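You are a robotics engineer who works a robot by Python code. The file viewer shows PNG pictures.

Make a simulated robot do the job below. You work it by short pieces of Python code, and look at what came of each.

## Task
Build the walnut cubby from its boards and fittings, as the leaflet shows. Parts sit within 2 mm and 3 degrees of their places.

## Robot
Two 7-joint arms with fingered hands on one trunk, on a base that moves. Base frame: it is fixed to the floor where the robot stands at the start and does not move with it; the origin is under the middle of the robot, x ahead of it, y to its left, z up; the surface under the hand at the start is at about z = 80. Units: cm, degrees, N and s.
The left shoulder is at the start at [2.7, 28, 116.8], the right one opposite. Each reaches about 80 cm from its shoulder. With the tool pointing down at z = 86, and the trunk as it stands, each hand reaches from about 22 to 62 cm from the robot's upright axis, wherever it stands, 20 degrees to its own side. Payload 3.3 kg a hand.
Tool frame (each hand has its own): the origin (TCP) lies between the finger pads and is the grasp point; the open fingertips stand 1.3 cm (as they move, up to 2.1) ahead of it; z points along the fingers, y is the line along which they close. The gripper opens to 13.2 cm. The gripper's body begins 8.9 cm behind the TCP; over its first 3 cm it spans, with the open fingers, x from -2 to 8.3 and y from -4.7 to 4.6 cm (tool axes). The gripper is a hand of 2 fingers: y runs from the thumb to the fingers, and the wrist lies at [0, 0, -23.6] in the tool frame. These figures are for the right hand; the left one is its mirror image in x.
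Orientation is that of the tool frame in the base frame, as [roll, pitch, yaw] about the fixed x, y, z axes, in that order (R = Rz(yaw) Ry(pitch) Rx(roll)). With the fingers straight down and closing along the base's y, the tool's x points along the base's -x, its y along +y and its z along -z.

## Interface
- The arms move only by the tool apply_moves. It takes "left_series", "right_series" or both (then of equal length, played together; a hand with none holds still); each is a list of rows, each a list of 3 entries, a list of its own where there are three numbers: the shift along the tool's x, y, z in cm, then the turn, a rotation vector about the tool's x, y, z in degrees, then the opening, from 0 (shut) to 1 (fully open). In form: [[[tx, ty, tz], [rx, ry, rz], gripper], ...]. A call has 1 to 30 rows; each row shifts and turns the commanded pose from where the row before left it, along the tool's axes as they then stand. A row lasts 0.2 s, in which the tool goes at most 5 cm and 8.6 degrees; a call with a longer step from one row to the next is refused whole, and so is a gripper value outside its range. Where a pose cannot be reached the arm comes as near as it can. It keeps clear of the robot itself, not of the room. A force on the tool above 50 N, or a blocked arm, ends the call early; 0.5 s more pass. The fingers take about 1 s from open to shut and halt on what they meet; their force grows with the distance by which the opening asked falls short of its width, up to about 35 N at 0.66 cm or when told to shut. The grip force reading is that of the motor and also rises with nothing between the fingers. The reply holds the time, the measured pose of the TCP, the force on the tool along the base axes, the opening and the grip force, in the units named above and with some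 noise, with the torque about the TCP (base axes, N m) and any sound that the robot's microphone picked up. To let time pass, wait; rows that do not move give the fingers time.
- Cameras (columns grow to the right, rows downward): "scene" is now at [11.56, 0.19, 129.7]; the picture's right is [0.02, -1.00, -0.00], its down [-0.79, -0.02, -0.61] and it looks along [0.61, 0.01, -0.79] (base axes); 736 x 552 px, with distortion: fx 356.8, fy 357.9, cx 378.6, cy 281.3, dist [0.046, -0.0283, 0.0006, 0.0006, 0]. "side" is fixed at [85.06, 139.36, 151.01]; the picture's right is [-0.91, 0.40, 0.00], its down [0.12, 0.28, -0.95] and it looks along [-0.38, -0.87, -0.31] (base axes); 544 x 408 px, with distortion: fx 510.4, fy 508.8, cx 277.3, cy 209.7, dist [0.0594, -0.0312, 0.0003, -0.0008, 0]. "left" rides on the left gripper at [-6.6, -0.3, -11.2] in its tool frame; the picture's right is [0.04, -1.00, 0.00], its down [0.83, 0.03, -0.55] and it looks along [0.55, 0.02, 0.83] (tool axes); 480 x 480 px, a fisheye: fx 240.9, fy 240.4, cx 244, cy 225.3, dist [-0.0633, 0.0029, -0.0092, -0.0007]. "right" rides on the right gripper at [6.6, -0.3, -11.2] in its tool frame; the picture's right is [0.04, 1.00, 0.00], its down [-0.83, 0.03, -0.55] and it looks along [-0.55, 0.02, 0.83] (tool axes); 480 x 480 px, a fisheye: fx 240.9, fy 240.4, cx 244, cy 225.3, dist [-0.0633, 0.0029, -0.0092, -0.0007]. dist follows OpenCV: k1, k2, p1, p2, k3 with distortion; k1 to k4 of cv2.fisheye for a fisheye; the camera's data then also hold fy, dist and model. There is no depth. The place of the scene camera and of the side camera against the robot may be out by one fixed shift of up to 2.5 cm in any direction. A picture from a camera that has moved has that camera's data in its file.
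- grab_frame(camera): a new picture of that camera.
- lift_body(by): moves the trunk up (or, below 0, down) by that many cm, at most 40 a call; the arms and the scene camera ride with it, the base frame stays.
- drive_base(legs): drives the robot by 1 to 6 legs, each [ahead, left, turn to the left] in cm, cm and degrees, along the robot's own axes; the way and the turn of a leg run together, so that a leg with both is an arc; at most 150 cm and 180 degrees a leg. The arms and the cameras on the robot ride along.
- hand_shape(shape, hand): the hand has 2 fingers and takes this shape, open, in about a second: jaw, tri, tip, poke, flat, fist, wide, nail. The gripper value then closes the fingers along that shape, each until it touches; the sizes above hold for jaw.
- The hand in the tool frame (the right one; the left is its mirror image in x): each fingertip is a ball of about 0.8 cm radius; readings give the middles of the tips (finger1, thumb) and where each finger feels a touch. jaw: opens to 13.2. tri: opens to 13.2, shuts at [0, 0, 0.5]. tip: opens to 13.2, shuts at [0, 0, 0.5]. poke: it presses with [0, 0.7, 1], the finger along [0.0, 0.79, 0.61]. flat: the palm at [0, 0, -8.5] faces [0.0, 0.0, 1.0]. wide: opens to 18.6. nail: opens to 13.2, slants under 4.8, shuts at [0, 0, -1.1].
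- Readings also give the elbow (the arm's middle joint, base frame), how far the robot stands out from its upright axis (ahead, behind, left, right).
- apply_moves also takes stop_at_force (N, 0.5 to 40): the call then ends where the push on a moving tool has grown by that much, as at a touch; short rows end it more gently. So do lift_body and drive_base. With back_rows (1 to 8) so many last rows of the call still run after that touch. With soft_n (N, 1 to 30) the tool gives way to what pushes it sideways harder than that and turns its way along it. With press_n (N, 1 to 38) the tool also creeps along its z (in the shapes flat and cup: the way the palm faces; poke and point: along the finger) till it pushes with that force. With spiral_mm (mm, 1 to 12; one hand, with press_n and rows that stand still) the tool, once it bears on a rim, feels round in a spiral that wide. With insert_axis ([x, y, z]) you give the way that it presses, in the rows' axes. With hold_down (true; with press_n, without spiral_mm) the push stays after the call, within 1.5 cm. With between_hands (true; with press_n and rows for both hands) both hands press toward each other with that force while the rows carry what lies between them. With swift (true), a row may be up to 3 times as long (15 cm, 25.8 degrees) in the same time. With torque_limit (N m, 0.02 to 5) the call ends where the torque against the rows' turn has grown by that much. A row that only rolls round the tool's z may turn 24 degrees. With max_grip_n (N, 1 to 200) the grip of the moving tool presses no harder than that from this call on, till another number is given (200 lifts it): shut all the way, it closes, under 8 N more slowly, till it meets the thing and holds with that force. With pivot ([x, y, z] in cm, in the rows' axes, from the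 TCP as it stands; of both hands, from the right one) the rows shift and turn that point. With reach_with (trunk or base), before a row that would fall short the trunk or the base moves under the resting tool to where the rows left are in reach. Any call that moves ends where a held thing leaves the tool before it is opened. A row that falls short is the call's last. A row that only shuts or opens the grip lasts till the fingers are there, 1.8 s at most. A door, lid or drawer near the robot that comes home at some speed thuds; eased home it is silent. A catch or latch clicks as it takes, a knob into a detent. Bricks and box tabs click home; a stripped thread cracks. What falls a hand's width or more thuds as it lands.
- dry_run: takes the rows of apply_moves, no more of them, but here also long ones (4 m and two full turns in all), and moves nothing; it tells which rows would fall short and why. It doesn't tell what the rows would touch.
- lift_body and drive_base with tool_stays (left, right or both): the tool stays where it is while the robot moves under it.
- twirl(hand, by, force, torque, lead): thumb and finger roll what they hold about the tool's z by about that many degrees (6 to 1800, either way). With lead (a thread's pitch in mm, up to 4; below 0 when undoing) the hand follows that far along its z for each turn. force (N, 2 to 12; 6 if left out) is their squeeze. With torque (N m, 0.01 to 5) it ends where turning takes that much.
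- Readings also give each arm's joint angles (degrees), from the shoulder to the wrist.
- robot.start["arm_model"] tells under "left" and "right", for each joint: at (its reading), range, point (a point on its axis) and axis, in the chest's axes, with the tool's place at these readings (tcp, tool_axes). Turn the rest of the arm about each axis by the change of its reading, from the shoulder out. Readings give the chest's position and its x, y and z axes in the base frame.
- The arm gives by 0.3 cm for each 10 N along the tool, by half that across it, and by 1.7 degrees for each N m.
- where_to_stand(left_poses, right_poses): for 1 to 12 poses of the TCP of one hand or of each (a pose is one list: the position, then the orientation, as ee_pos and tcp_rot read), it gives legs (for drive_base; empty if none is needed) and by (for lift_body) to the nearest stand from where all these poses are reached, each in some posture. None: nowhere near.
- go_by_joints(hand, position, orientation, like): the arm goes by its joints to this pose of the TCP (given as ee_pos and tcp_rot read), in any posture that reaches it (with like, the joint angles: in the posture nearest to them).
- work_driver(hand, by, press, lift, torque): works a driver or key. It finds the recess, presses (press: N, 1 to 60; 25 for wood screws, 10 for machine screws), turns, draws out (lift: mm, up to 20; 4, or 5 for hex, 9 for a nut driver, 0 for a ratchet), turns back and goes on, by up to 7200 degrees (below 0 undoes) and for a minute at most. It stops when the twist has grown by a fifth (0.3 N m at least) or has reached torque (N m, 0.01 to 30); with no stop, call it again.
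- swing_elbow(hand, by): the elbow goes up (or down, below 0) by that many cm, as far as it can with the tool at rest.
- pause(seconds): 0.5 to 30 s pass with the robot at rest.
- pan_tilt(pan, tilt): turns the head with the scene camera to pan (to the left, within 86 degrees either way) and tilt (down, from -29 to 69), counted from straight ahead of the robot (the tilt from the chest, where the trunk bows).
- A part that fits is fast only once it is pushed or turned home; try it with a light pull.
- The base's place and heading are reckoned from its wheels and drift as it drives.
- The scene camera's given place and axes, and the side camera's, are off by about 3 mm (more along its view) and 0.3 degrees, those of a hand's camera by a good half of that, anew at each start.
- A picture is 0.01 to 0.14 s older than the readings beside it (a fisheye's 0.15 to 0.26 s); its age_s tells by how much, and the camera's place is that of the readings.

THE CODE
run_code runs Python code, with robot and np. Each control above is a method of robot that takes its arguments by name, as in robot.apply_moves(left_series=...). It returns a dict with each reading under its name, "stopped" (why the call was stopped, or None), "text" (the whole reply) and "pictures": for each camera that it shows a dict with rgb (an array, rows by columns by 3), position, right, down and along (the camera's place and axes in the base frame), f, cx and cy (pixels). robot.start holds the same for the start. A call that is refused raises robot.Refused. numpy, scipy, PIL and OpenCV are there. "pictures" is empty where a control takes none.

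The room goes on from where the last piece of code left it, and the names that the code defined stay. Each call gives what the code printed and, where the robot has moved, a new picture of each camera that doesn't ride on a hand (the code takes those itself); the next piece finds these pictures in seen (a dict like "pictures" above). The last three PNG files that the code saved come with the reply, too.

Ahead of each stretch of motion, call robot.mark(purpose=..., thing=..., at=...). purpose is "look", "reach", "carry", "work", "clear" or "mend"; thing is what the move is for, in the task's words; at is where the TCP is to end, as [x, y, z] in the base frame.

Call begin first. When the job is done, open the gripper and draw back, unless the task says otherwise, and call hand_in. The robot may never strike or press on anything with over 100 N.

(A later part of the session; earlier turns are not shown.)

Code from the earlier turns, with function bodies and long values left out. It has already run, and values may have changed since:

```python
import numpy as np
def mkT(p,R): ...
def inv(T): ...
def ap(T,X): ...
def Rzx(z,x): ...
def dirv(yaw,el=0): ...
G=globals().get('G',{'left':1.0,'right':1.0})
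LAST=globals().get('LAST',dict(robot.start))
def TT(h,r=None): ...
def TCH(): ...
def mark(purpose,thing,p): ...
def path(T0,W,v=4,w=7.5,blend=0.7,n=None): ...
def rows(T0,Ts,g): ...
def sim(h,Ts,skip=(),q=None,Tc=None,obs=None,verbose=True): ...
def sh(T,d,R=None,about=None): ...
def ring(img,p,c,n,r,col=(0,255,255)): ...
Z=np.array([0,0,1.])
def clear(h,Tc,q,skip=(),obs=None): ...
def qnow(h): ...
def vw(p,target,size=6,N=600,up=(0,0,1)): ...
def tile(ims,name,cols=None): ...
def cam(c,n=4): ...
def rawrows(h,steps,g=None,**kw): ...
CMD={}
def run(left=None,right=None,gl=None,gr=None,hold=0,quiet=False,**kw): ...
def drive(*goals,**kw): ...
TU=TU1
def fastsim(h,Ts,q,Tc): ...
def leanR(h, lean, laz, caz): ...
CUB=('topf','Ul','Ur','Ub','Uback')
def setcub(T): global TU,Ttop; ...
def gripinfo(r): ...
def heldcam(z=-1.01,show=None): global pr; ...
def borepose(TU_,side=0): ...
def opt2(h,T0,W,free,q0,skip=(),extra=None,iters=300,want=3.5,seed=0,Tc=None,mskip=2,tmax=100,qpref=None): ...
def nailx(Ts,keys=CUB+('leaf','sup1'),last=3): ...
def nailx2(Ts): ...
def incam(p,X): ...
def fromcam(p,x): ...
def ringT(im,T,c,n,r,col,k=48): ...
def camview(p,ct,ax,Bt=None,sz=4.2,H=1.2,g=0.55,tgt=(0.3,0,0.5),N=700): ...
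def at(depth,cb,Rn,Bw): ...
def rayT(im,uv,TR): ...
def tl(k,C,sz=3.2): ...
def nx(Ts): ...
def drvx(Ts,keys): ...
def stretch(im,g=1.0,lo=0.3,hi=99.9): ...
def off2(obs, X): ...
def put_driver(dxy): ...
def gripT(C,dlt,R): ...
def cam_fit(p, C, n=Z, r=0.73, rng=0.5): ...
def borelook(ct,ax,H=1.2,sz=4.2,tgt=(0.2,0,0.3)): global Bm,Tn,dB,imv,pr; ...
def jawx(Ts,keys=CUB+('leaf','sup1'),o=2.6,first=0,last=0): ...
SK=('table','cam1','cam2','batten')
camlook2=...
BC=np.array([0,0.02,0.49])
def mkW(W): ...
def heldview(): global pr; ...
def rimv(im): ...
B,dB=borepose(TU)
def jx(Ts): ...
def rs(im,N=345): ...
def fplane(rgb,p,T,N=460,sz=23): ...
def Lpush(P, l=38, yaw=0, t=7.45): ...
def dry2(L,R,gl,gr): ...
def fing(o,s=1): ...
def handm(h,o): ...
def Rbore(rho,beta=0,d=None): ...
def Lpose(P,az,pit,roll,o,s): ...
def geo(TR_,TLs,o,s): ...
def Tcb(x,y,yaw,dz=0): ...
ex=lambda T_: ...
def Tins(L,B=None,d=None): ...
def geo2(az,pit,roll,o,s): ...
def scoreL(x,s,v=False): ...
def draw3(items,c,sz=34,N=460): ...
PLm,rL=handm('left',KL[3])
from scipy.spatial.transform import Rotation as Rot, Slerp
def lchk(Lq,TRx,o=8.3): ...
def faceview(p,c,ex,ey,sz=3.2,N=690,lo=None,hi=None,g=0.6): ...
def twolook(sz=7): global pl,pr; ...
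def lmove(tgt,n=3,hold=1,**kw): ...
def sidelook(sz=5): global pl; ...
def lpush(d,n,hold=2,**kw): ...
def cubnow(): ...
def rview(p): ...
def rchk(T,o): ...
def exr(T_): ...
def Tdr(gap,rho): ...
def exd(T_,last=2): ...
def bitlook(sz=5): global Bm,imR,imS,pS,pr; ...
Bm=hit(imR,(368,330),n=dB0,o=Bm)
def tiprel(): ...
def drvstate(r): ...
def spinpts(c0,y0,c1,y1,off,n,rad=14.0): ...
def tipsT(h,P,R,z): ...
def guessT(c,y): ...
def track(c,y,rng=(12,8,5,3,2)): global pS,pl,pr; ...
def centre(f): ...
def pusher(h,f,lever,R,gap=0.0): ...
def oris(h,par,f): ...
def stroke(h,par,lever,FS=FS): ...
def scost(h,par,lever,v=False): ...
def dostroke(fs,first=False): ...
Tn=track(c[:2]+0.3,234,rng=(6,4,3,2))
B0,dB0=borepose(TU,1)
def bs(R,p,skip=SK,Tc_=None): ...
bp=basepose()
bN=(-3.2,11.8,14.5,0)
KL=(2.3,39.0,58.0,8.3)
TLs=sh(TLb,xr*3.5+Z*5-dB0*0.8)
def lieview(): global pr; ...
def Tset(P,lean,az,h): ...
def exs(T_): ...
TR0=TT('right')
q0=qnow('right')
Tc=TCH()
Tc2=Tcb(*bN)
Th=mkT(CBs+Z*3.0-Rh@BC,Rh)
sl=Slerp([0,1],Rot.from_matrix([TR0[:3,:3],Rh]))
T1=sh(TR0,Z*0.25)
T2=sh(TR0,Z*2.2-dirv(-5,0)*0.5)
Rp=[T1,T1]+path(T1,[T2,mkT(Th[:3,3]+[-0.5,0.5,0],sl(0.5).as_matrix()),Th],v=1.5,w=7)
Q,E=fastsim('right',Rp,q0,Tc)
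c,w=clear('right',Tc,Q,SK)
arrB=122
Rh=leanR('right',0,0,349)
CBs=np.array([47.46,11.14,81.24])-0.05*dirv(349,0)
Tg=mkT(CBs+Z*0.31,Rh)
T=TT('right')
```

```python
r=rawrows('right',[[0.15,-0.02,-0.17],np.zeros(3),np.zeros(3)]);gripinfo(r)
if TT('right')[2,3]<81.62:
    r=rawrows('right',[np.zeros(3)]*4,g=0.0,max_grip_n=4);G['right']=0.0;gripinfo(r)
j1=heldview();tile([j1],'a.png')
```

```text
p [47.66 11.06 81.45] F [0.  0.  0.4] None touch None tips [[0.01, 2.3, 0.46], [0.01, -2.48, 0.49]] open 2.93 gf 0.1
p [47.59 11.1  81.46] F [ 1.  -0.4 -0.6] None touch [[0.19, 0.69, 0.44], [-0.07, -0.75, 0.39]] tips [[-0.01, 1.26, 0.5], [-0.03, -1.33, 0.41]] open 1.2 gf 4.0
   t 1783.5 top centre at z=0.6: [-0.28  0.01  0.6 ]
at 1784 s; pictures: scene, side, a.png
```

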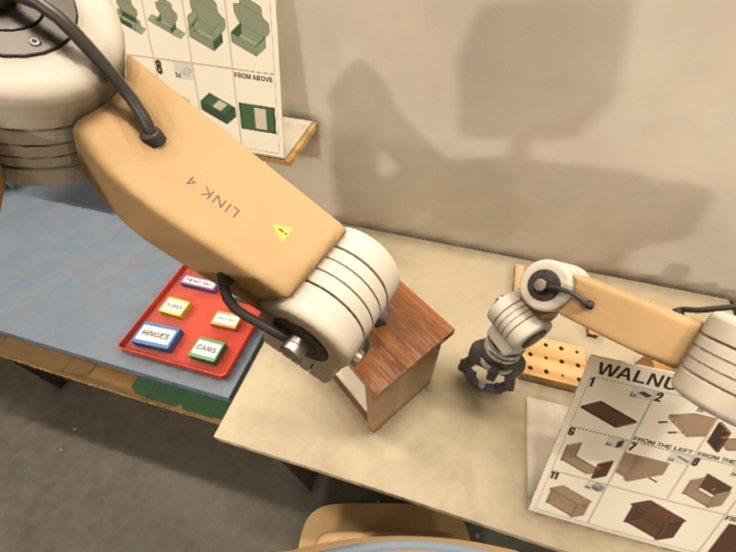

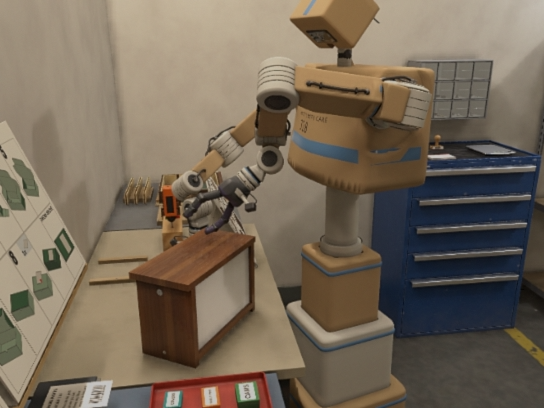

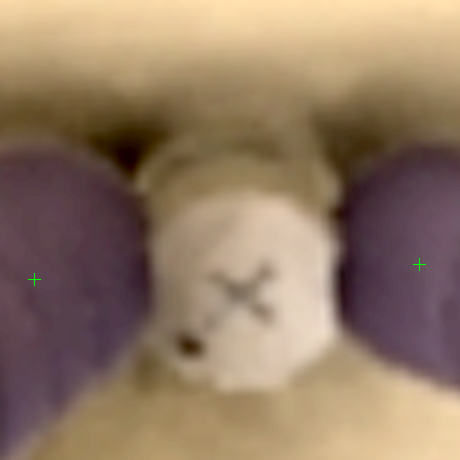

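```python
TR0=TT('right');q0=qnow('right');Tc=TCH();ct=np.array([-0.06,0.03,0.25]);AXT=np.array([0,0,1.0])
CT=mkT(ct,TR0[:3,:3].T@Rzx(-Z,dirv(123)));print(CT.round(2))
T3=Tins(-3.0);print(T3.round(2));XL=ap(TT('left'),handm('left',8.3)[0]);PRm,rR=handm('right',1.2)
def exr(T_):
    e=jawx(T_,o=1.2,last=2);z=np.array([ap(T,[0,0,1.5])[2]-80 for T in T_]);z[:2]=9
    return np.minimum(np.minimum(e,z+1),[ (np.linalg.norm(ap(T,PRm)[:,None]-XL[None],axis=-1)-rR[:,None]-rL[None]).min() for T in T_])
sl=Slerp([0,1],Rot.from_matrix([TR0[:3,:3],T3[:3,:3]]));print(np.degrees(Rot.from_matrix(T3[:3,:3]@TR0[:3,:3].T).magnitude()))
W=[sh(TR0,Z*2.5)]+[mkT(p,sl(f).as_matrix()) for p,f in (([43,14,87],0.15),([36,18,92],0.45),([34,17,97],0.78))]+[Tins(-5.0),T3]
Wc=opt2('right',TR0,W,[1,2,3],q0,skip=SK,extra=exr,iters=700,want=2.8,tmax=110)
Ts=path(TR0,Wc,w=6.5,v=2.8);print(len(Ts));sim('right',Ts,skip=SK);print(exr(Ts).round(1))
Q,E=fastsim('right',Ts,q0,Tc);c,w=clear('right',Tc,Q,SK);print(list(zip(c.round(1).tolist(),w)))
for T in Ts[::2]: print(np.round(T[:3,3],1),np.round(T[:3,2],2),np.round(T[:3,0],2))
q=Q[-1]
for f in np.linspace(0,1,6)[1:]:
    Tx=Tcb(bp[0]+(bN[0]-bp[0])*f,bp[1]+(bN[1]-bp[1])*f,bp[2]+(bN[2]-bp[2])*f);Qx,Ex=fastsim('right',[T3],q,Tx);q=Qx[-1];print(q.round(),clear('right',Tx,Qx,SK))
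```

```text
[[-0.7   0.72  0.   -0.06]
 [-0.72 -0.7  -0.    0.03]
 [-0.   -0.    1.    0.25]
 [ 0.    0.    0.    1.  ]]
[[ 0.58 -0.57  0.58 38.27]
 [-0.42  0.4   0.81 20.84]
 [-0.7  -0.72 -0.   97.48]
 [ 0.    0.    0.    1.  ]]
108.47034080027849
J 15.2 L 15 clear 0.4 leaf@7 extra 2.6 margin 13 err 0.0 [ -15.   25.  -46.   95.   10.   22. -126.]
J 1.9 L 16 clear 2.7 leaf@1 extra 2.7 margin 15 err 0.0 [  -9.   29.  -57.   94.   22.   21. -120.]
22
sim right n 22 err 0.0@5 clear 2.7 Ul@2 margin 11 j5@2 qend [  -9.   29.  -57.   94.   22.   21. -120.]
[4.1 3.5 2.6 2.6 3.1 3.3 3.4 3.6 3.5 3.4 3.3 3.2 3.  2.8 2.8 2.9 2.9 3.  3.2 3.7 5.6 5. ]
[(3.3, 'leaf'), (3.0, 'leaf'), (2.7, 'Ul'), (2.7, 'Ul'), (3.2, 'Ul'), (3.4, 'Ul'), (3.5, 'Ul'), (3.6, 'Ul'), (3.8, 'Ul'), (4.0, 'Ul'), (4.1, 'self'), (4.4, 'Ul'), (4.1, 'sup1'), (4.0, 'sup1'), (4.6, 'sup1'), (4.4, 'self'), (3.8, 'self'), (3.8, 'self'), (4.5, 'leaf'), (3.2, 'leaf'), (3.2, 'leaf'), (3.5, 'leaf')]
[47.4 11.2 82.4] [ 0.01  0.01 -1.  ] [ 0.98 -0.2   0.01]
[45.2 12.6 86.3] [ 0.1   0.1  -0.99] [ 0.97 -0.22  0.08]
[42.1 14.8 89.2] [ 0.23  0.25 -0.94] [ 0.95 -0.27  0.16]
[40.1 16.8 89.8] [ 0.23  0.42 -0.88] [ 0.94 -0.34  0.08]
[38.3 18.8 89.9] [ 0.23  0.58 -0.78] [ 0.92 -0.4  -0.03]
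[36.5 20.8 90.1] [ 0.24  0.72 -0.65] [ 0.89 -0.43 -0.15]
[34.9 22.7 90.3] [ 0.26  0.82 -0.51] [ 0.86 -0.44 -0.27]
[34.2 23.5 92.4] [ 0.34  0.87 -0.37] [ 0.79 -0.47 -0.38]
[34.2 23.6 95.4] [ 0.45  0.86 -0.24] [ 0.71 -0.51 -0.49]
[35.3 21.9 97.2] [ 0.53  0.84 -0.11] [ 0.63 -0.48 -0.61]
[37.7 20.5 97.5] [ 0.58  0.82 -0.01] [ 0.59 -0.42 -0.69]
[  -6.   27.  -57.   92.   20.   19. -119.] (array([3.55]), ['leaf'])
[  -3.   24.  -56.   89.   19.   18. -119.] (array([3.55]), ['leaf'])
[   0.   21.  -56.   86.   18.   17. -118.] (array([3.55]), ['leaf'])
[   3.   18.  -56.   82.   17.   17. -117.] (array([3.55]), ['leaf'])
[   7.   15.  -55.   78.   16.   17. -116.] (array([3.55]), ['leaf'])
at 1784 s; pictures: none, as the robot has not moved
```

```python
d_=robot.dry_run(right_series=rows(TR0,Ts,np.zeros(len(Ts))))['text'];print(d_)
if 'every row' in d_:
    mark('carry','cam lock',T3[:3,3])
    r=run(right=Ts,gr=0.0);gripinfo(r);j2=heldview()
    if not r['stopped']:
        r=drive((bN[0],bN[1],bN[2]),tool_stays='right');gripinfo(r);j3=heldview();print(TT('left')[:3,3].round(2),TLs[:3,3].round(2))
        tile([j1,j2,j3],'b.png');SIDE=1;bt=borelook(ct,AXT,H=1.24,sz=6,tgt=(0.5,0,1.5))
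```

```text
every row is in reach
right fingertips at the last pose, as now bent (base frame): [[41.8, 13.4, 96.5], [43.0, 12.0, 98.4]]
t 1789.0 stopped: None chest z 137.45 {'right_touch': [[0.01, 0.73, 0.56], [0.06, -0.55, 0.44]]}
  right p [38.13 20.85 97.51] z [0.581, 0.814, -0.001] y [-0.569, 0.405, -0.716] F [ 0.9 -1.2  0.2] M [0.02 0.   0.02] open 1.2 gf 3.8 tips [[-0.01, 1.26, 0.5], [-0.03, -1.33, 0.41]] q [-10, 29, -56, 94, 21, 21, -121]
p [38.13 20.85 97.51] F [ 0.9 -1.2  0.2] None touch [[0.01, 0.73, 0.56], [0.06, -0.55, 0.44]] tips [[-0.01, 1.26, 0.5], [-0.03, -1.33, 0.41]] open 1.2 gf 3.8
   t 1789.0 top centre at z=0.6: [-0.29  0.12  0.6 ]
base [-3.13 11.75 14.2 ] None None
p [38.08 20.98 97.49] F [ 0.8 -0.5 -0.1] None touch [[-0.03, 0.61, 0.54], [-0.03, -0.65, 0.41]] tips [[-0.01, 1.26, 0.5], [-0.03, -1.33, 0.41]] open 1.13 gf 4.3
   t 1792.1 top centre at z=0.6: [-0.29  0.11  0.6 ]
[ 39.01  26.11 108.53] [ 38.76  25.92 108.37]
n 127 mad 0.08 centre [48.83 37.34] yaw -125.46 d [-0.3   0.31  0.05] cams [[0.0, -0.0, -0.18, 0.34, 0.14, -0.0]]
bore in tool [-0.25  0.08  4.58] axis [ 0. -0.  1.] [40.52 24.86 97.6 ]
at 1792 s; pictures: scene, side, b.png, a.png
```

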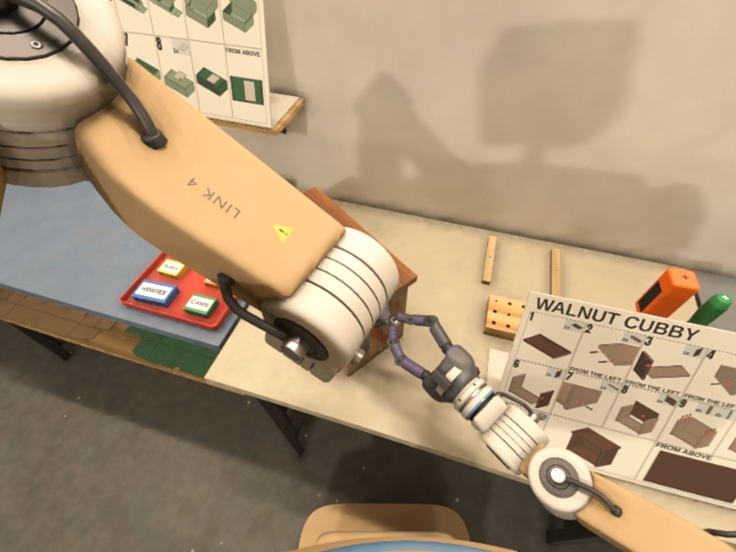

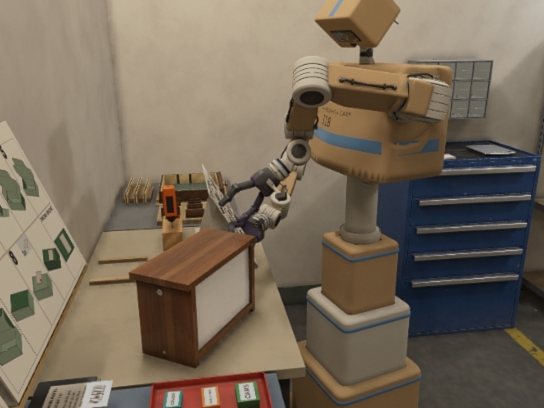

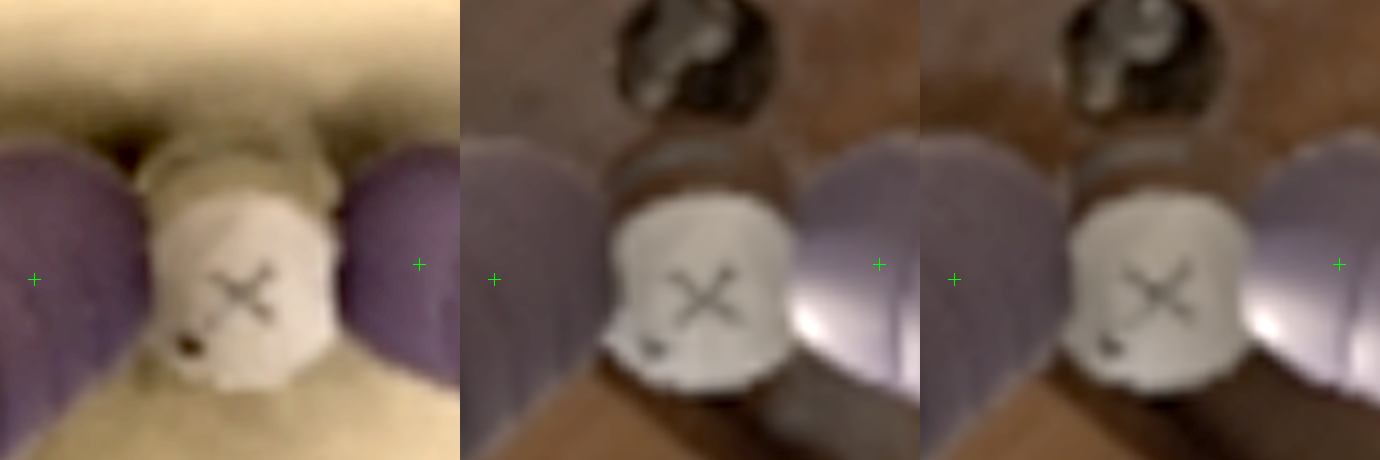

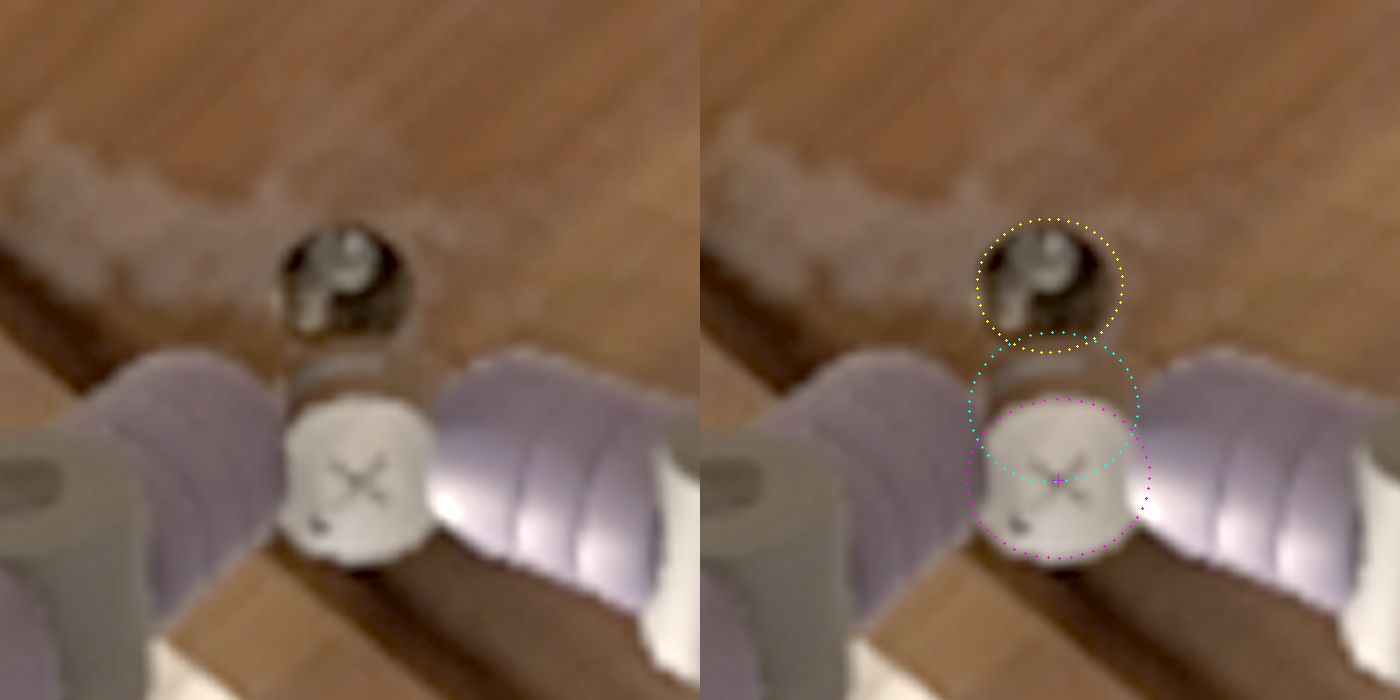

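```python
setcub(Tn);B0,dB0=borepose(TU,1);TR=TT('right')
r=rawrows('right',[[-0.1,0,1.0],[-0.08,0,1.0],[0,0,0.5],[0,0,0.2],np.zeros(3)]);gripinfo(r);print('moved',ap(inv(TR),TT('right')[:3,3]).round(2))
bt=borelook(ct,AXT,H=1.24)
```

```text
p [39.5  23.37 97.48] F [0.4 0.6 0.6] None touch [[0.0, 0.72, 0.48], [-0.01, -0.75, 0.51]] tips [[-0.01, 1.26, 0.5], [0.03, -1.39, 0.37]] open 1.13 gf 4.3
moved [-0.15  0.15  2.78]
n 105 mad 0.06 centre [48.85 37.46] yaw -125.44 d [0.02 0.12 0.02] cams [[-0.0, -0.0, 0.04, 0.23, 0.1, -0.0]]
bore in tool [0.   0.09 1.9 ] axis [ 0. -0.  1.] [40.55 24.96 97.41]
at 1794 s; pictures: scene, side, a.png
```

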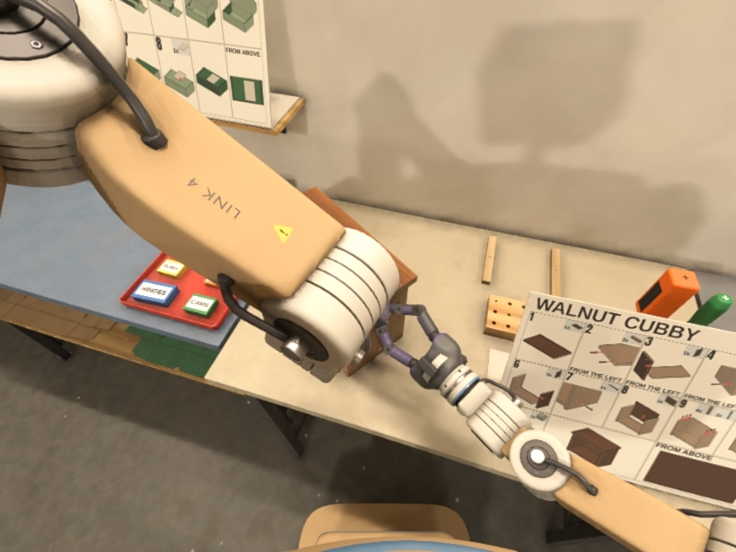

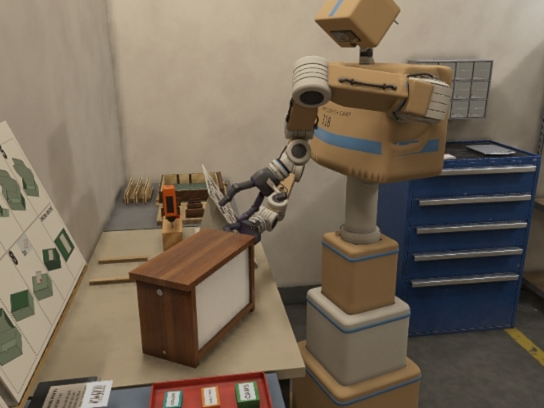

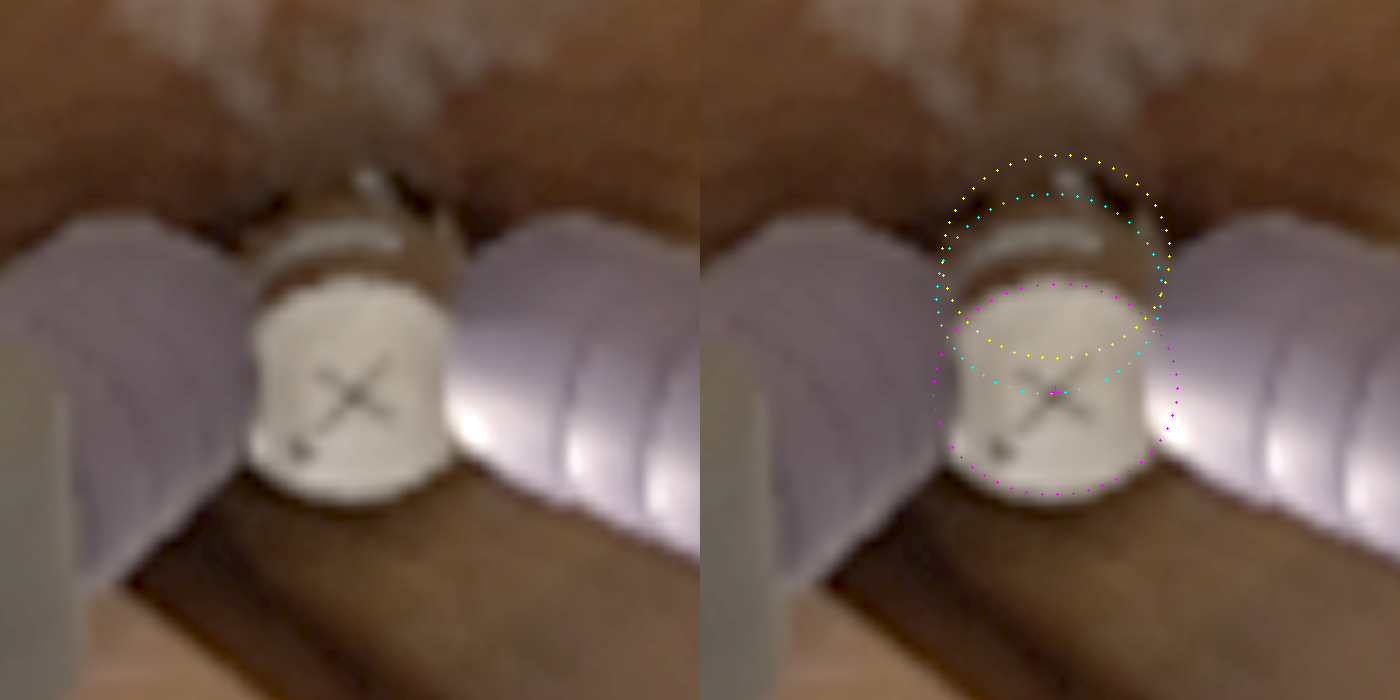

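```python
TR=TT('right')
r=rawrows('right',[[0.005,0.005,0.2],[0.005,0.005,0.17],[0,0,0.12],np.zeros(3),np.zeros(3)]);gripinfo(r);print('moved',ap(inv(TR),TT('right')[:3,3]).round(2),r.get('right_mean force'))
bt=borelook(ct,AXT,H=1.24)
TRn=TT('right');Ctop=ap(TRn,ct);xr=-TRn[:3,0];PRm,rR=handm('right',1.2)
TLb=Lpose(Ctop-dB0*(0.7+0.6),*KL,1);TLb=sh(TLb,-TLb[:3,:3]@(np.array([-0.02,4.9,0.52])-fing(KL[3],1)[0][0]))
TLv=sh(TLb,xr*3.5-dB0*1.5);TLb1=sh(TLb,xr*1.0-dB0*0.4)
Lq=path(TT('left'),[TLv,TLb1,TLb],v=1.2);lchk(Lq,TRn);sim('left',Lq,skip=SK+CUB)
print(robot.dry_run(left_series=rows(TT('left'),Lq+[sh(TLb,dB0*1.9)],np.full(len(Lq)+1,0.446)))['text'])
```

```text
p [39.88 23.45 97.49] F [-0.9  0.3 -0.1] None touch [[0.01, 0.67, 0.54], [-0.05, -0.7, 0.53]] tips [[-0.01, 1.26, 0.5], [0.03, -1.39, 0.37]] open 1.13 gf 3.8
moved [ 0.18 -0.19  0.28] [0.42, 0.61, 0.21]
n 105 mad 0.06 centre [48.95 37.26] yaw -125.37 d [ 0.12 -0.08  0.08] cams [[-0.0, 0.0, -0.02, 0.22, 0.09, -0.0]]
bore in tool [-0.07  0.07  1.52] axis [ 0.   -0.01  1.  ] [40.67 24.75 97.48]
 cub [2.9 2.4 2.  2.1 2.2 2.  1.9 2.  1.7] 
 rh  [4.8 4.1 3.5 3.  2.6 1.9 1.1 0.6 0.4]
sim left n 9 err 0.0@4 clear 4.4 self@0 margin 9 j2@8 qend [  94.  -14. -135.   95.  -50.  -51.   41.]
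every row is in reach
left fingertips at the last pose, as now bent (base frame): [[44.9, 15.2, 97.3], [50.8, 19.5, 104.0]]
at 1795 s; pictures: scene, side, a.png
```

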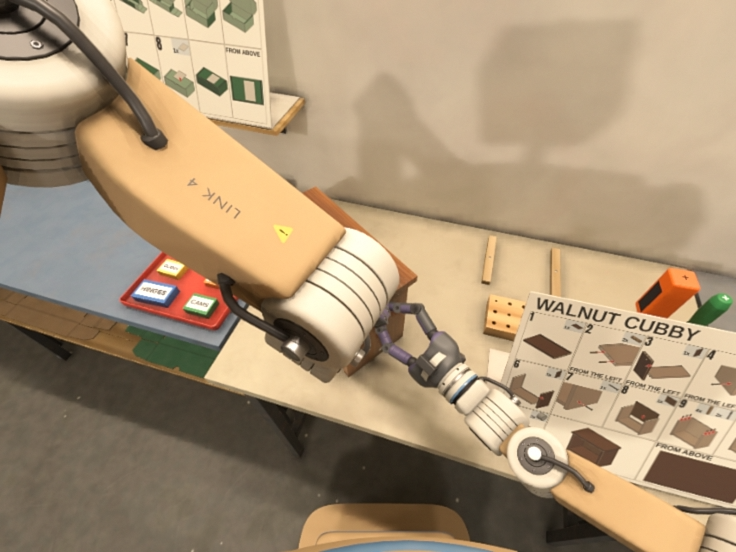

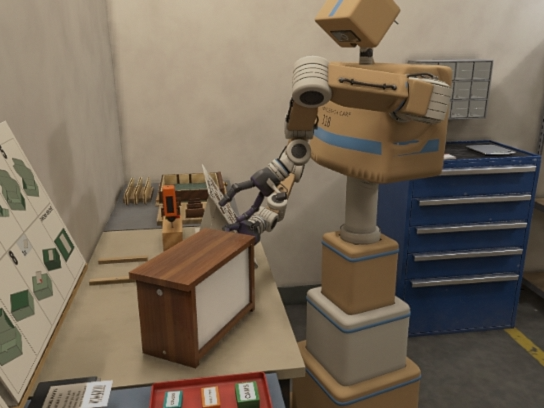

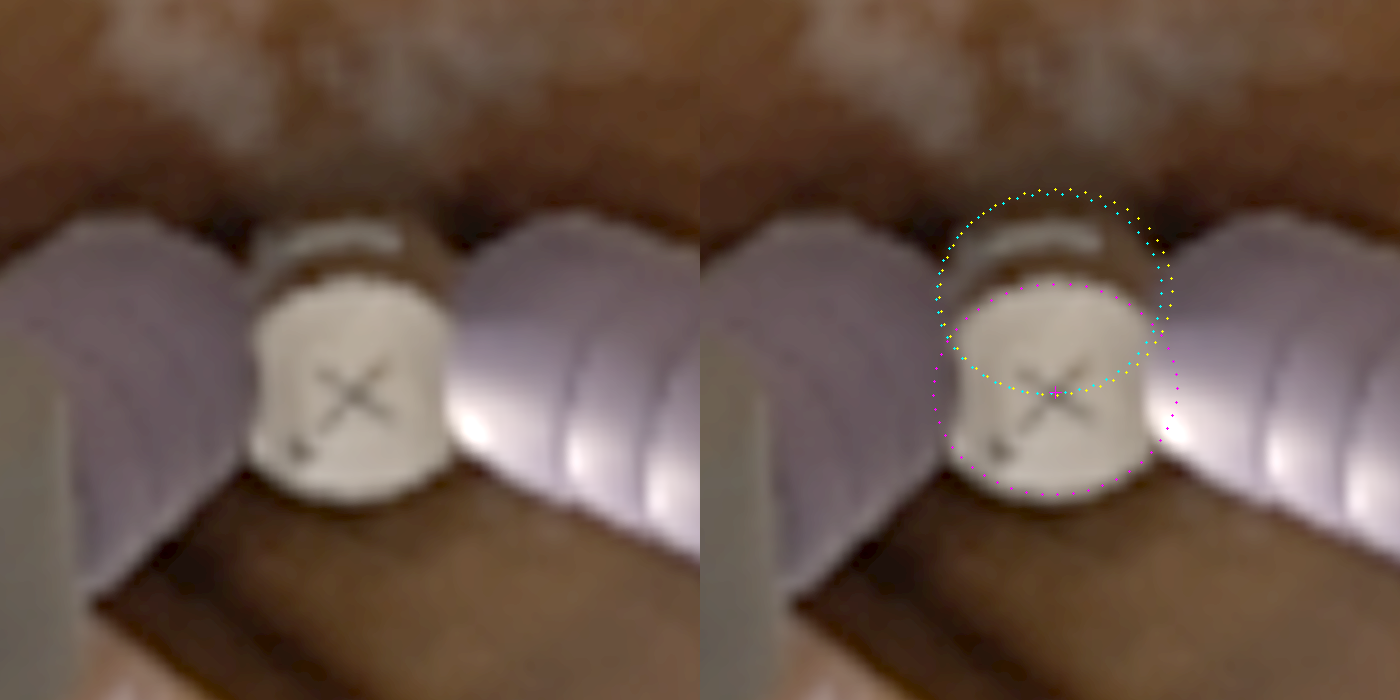

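```python
r=rawrows('right',[[0,0,0.08],[0,0,0.08],np.zeros(3),np.zeros(3)]);gripinfo(r);print(r.get('right_mean force'))
bt=borelook(ct,AXT,H=1.24)
mark('reach','cam lock',TLb[:3,3]);r=run(left=Lq,hold=1)
twolook(6)
```

```text
p [39.96 23.56 97.53] F [-1.1 -1.7 -0.4] None touch [[0.04, 0.72, 0.57], [0.0, -0.99, 0.9]] tips [[-0.01, 1.26, 0.5], [0.0, -1.29, 0.43]] open 1.14 gf 4.3
[-1.92, -2.74, -0.17]
n 106 mad 0.05 centre [48.98 37.37] yaw -125.28 d [0.15 0.03 0.17] cams [[-0.0, -0.0, -0.09, 0.24, 0.06, -0.0]]
bore in tool [-0.1   0.08  1.49] axis [ 0. -0.  1.] [40.72 24.86 97.53]
t 1797.8 stopped: None chest z 137.62 {'right_touch': [[-0.06, 0.7, 0.51], [-0.02, -1.08, 0.77]]}
  left p [ 41.21  25.43 101.07] z [0.776, 0.035, -0.63] y [-0.512, -0.549, -0.661] F [ 0.1  0.4 -0.6] M [0.02 0.04 0.  ] open 8.13 gf 0.1 tips [[0.0, 4.92, 0.63], [0.05, -5.02, 0.39]] q [87, -7, -126, 95, -54, -57, 30]
left ball in right tool [-0.02  0.21 -1.17] FL [ 0.1  0.4 -0.6] FR [-1.  -1.6 -0.1]
at 1798 s; pictures: scene, side, a.png
```

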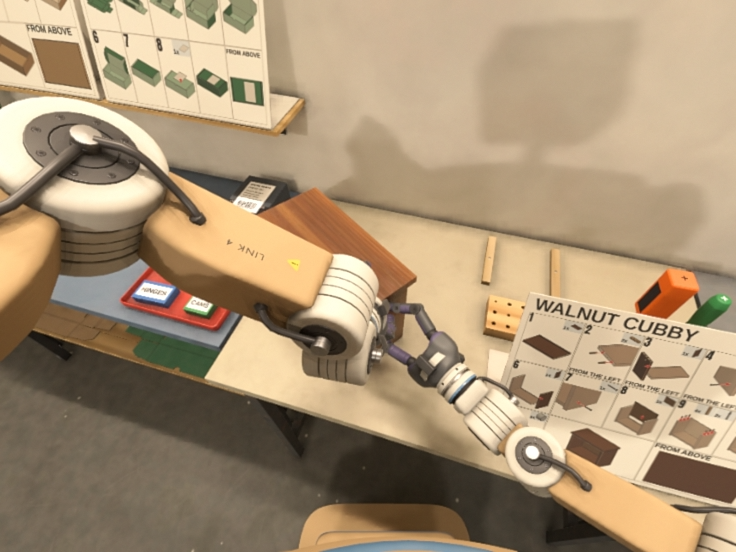

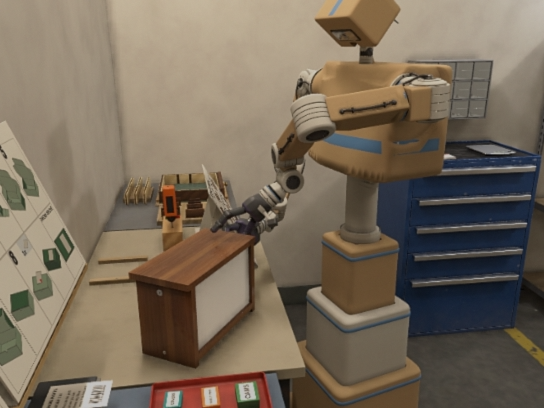

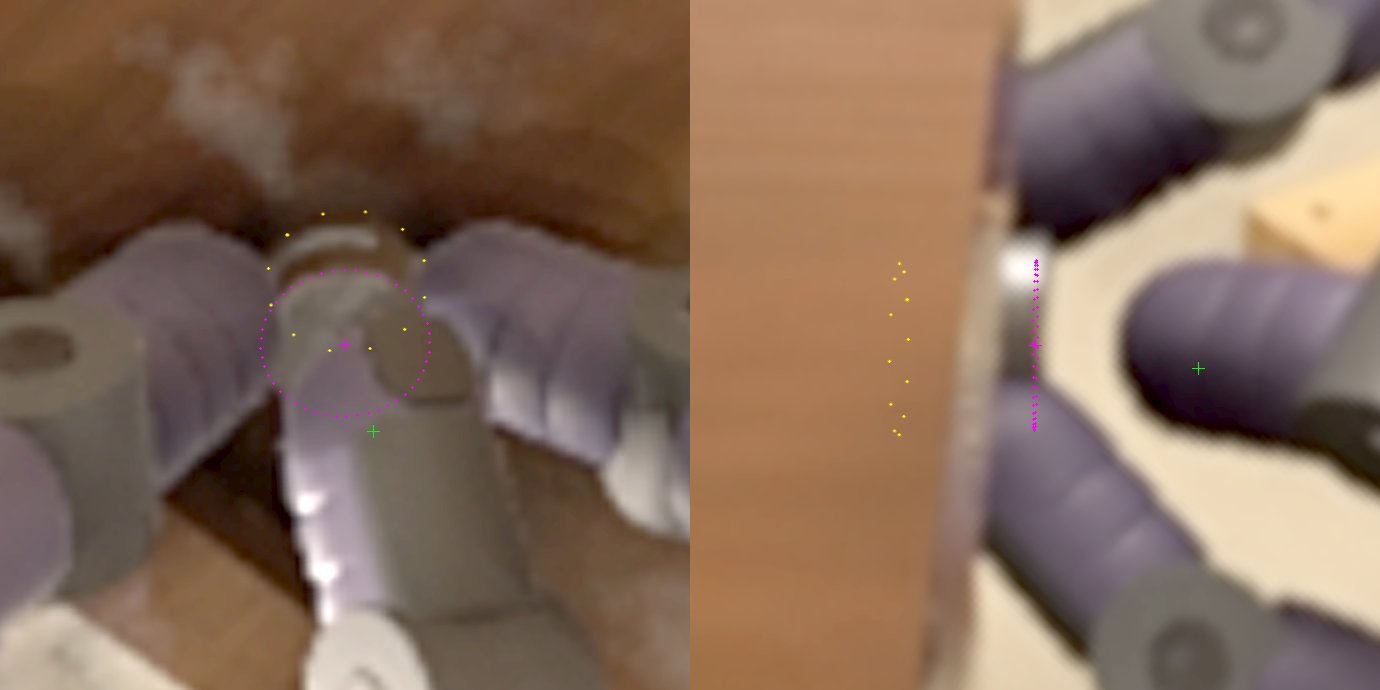

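```python
mark('work','cam lock',TT('left')[:3,3]+dB0*1.9);Bm0=Bm.copy()
TRn=TT('right');RL=TT('left')[:3,:3];d1=RL.T@(dB0*0.3-TRn[:3,1]*0.2);d2=RL.T@dB0
r=rawrows('left',[d1,d2*0.25,d2*0.18,d2*0.12,np.zeros(3),np.zeros(3)]);print(r['stopped'],'L',r.get('left_touch'),r.get('left_mean force'))
def rlook():
    p=cam('right',8);TR=p['TR'];im=stretch(vw(p,ap(TR,[0,0,0.7]),4.5,460,up=TR[:3,0]),0.55);return im
k0=sidelook();n0=rlook()
if r.get('left_touch'):
    r=rawrows('right',[np.zeros(3)]*4,max_grip_n=1);print(r['stopped'],'L',r.get('left_touch'),'R',r.get('right_touch'),r['left_mean force'],r['right_mean force'])
k1=sidelook();n1=rlook();tile([k0,k1,n0,n1],'a.png',cols=2)
```

```text
None L [[-0.35, 4.54, 0.93], None] [-0.52, -0.41, 0.27]
left ball: out 1.91 side [ 0.06 -0.05 -0.07] | along axis FL -0.2 FR -2.4 R tips [[-0.01, 1.26, 0.5], [0.0, -1.29, 0.43]] 4.0
None L [[-0.32, 4.41, 0.76], None] R [[0.09, 0.83, 0.47], [0.11, -1.15, 0.98]] [-0.63, -0.83, 0.35] [-1.65, -1.58, -0.53]
left ball: out 1.87 side [ 0.06 -0.04 -0.1 ] | along axis FL -0.3 FR -2.1 R tips [[0.04, 1.44, 0.51], [0.05, -1.31, 0.53]] 0.7
at 1800 s; pictures: scene, side, a.png
```

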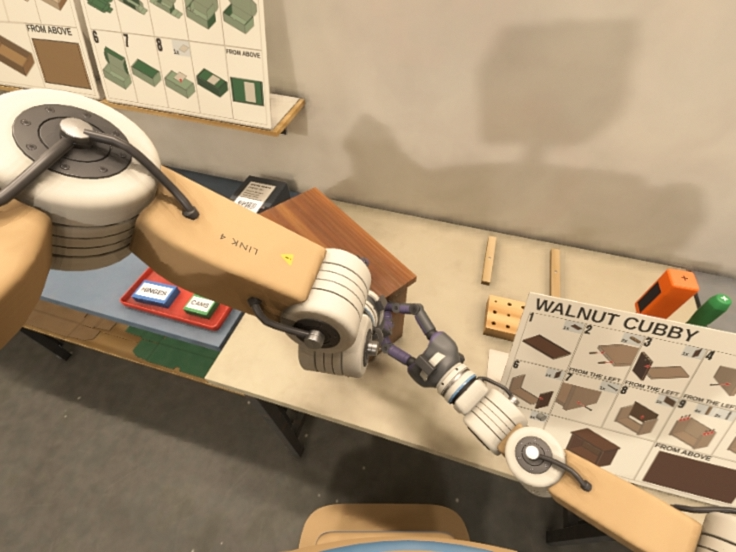

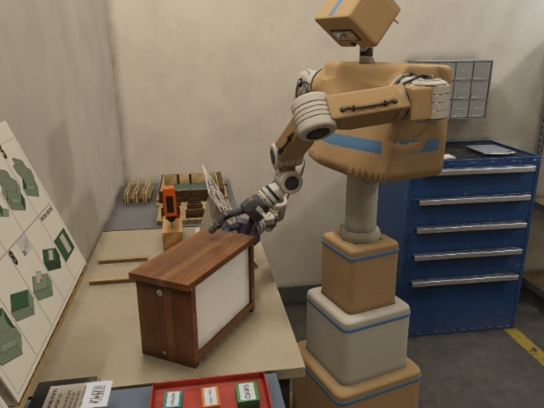

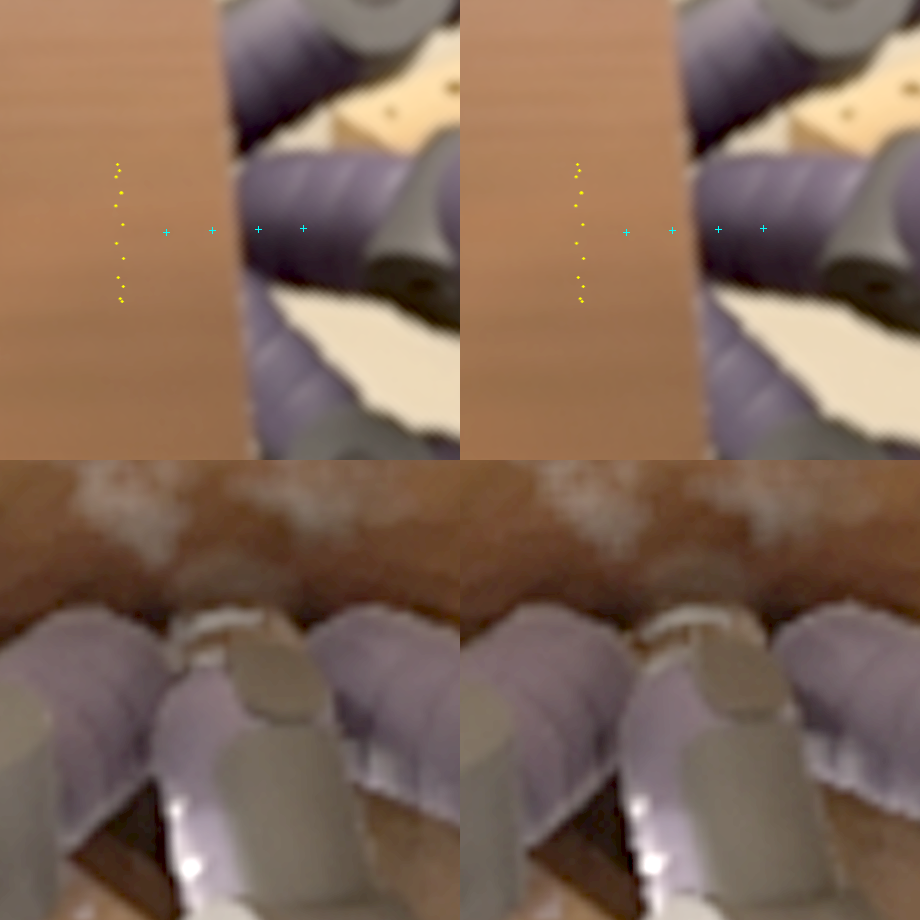

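```python
r=lpush(0.45,4,hold=3);print(LAST['left_fingertips'],r['right_mean force']);k2=sidelook();n2=rlook();p3=cubnow();tile([k1,k2,n1,n2],'a.png',cols=2)
```

```text
None L [[-0.28, 4.54, 0.8], None] R [[0.0, 0.72, 0.39], [0.06, -1.07, 0.95]] [-2.13, -1.13, 0.27] None
[[0.05, 5.0, 0.5], [0.05, -5.02, 0.39]] [-0.71, -1.23, 0.56]
left ball: out 1.57 side [ 0.04 -0.03  0.01] | along axis FL -1.8 FR -2.0 R tips [[0.04, 1.44, 0.51], [-0.02, -1.38, 0.55]] 0.9
bore now: along 0.15 in tool [-0.03  0.11  1.55]
at 1802 s; pictures: scene, side, a.png
```

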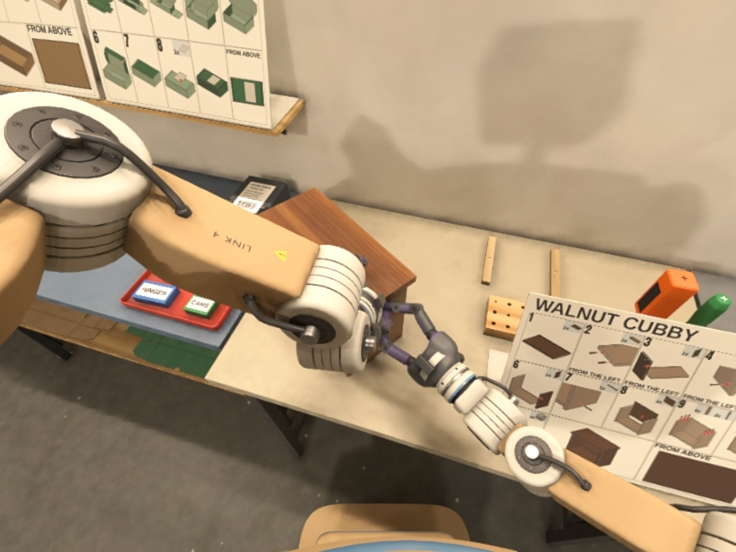

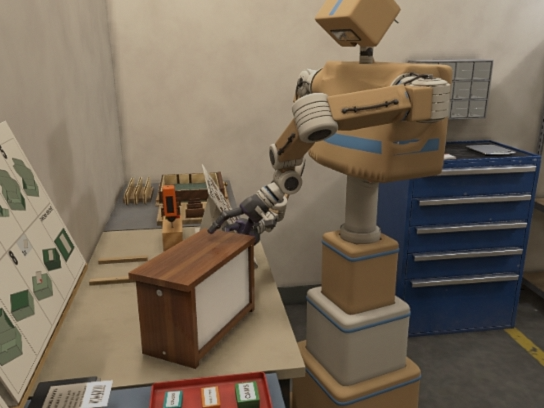

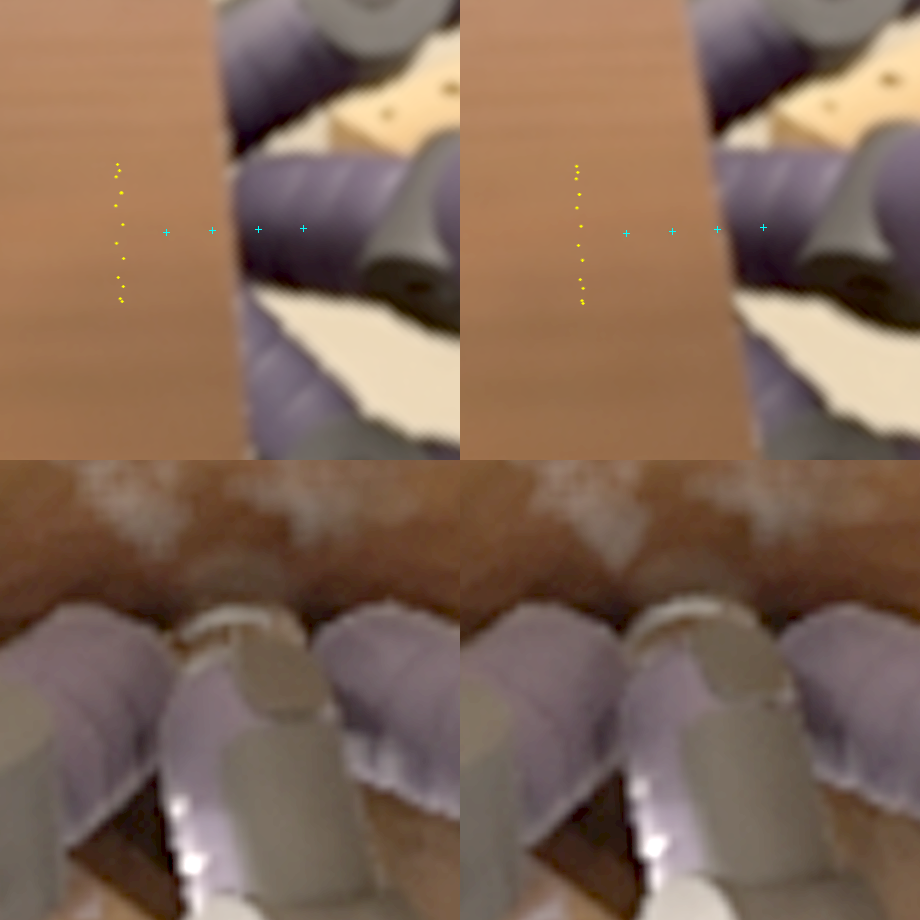

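```python
r=lpush(0.38,4,hold=3);print(LAST['left_fingertips'],r['right_mean force']);k3=sidelook();n3=rlook();p3=cubnow();tile([k2,k3,n2,n3],'a.png',cols=2)
```

```text
None L [[-0.17, 4.73, 0.73], None] R [[0.02, 0.67, 0.34], [0.1, -1.13, 0.96]] [-2.91, -2.47, -0.12] None
[[0.05, 5.0, 0.5], [0.05, -5.02, 0.39]] [0.13, 0.06, 0.21]
left ball: out 1.14 side [ 0.07 -0.05  0.06] | along axis FL -2.9 FR 0.4 R tips [[0.04, 1.44, 0.51], [-0.02, -1.38, 0.55]] 1.1
bore now: along 0.28 in tool [-0.03  0.11  1.56]
at 1803 s; pictures: scene, side, a.png
```

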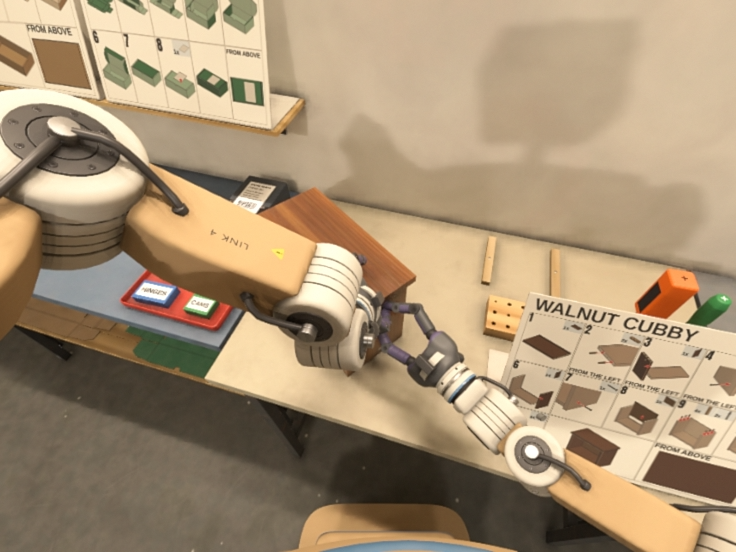

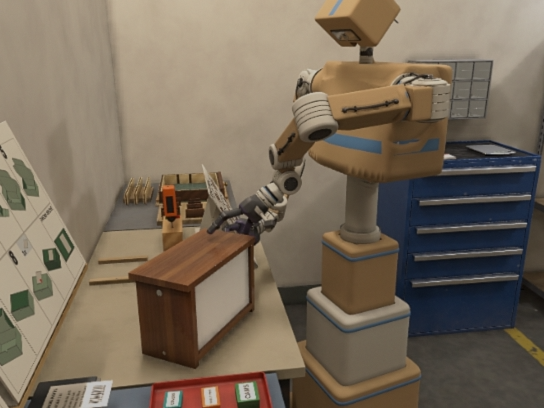

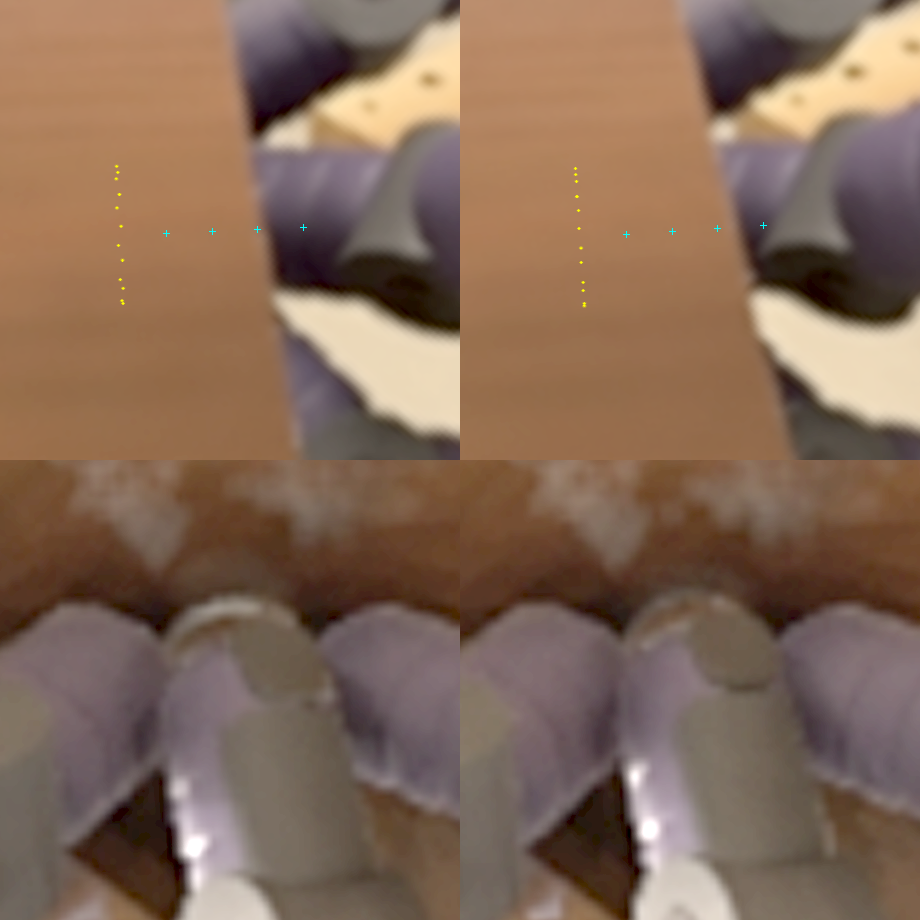

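```python
TR=TT('right');TL=TT('left');XL=ap(TL,handm('left',8.1)[0]);xf=-TR[:3,0]
P_=[(0,0.05),(0,0.1),(0.1,0.15),(0.7,0.4),(1.4,0.8),(1.9,1.4),(2.0,2.8),(2.0,4.5)]
TT_=[sh(TR,-xf*a-dB0*b) for a,b in P_];print([rchk(T,2.4) for T in TT_]);Q,E=fastsim('right',TT_,qnow('right'),TCH());c,w=clear('right',TCH(),Q,SK+CUB);print(c.round(1),w[-1])
if c.min()>1.5:
    mark('clear','cam lock',TT_[-1][:3,3])
    S_=np.diff([TR[:3,3]]+[T[:3,3] for T in TT_],axis=0)
    r=rawrows('right',[TR[:3,:3].T@s for s in S_]+[np.zeros(3)]*2,g=0.18);G['right']=0.18
    print(r['stopped'],'L',r.get('left_touch'),'R',r.get('right_touch'),r.get('left_mean force'),r.get('heard'),LAST['left_fingertips'],LAST['right_opening'])
    k6=sidelook();pr=cam('right',10)
    im=stretch(vw(pr,Bm-dB*0.5,6,690,up=Z),0.55);ring(im['rgb'],im,Bm,dB,0.75,(255,255,0));tile([im],'a.png')
```

```text
[(-0.09, 0.41), (-0.06, 0.4), (0.01, 0.41), (0.26, 0.54), (0.65, 0.93), (1.25, 1.42), (2.62, 2.24), (3.98, 3.35)]
[3.4 3.4 3.4 3.6 2.9 2.4 2.3 2. ] leaf
None L None R None [-0.1, 0.06, -0.02] None [[0.01, 4.93, 0.48], [0.05, -5.02, 0.39]] 2.36
left ball: out 1.05 side [ 0.11 -0.07 -0.05] | along axis FL 0.1 FR -0.0 R tips [[-0.03, 1.95, 0.55], [0.03, -2.09, 0.51]] 0.1
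at 1806 s; pictures: scene, side, a.png
```

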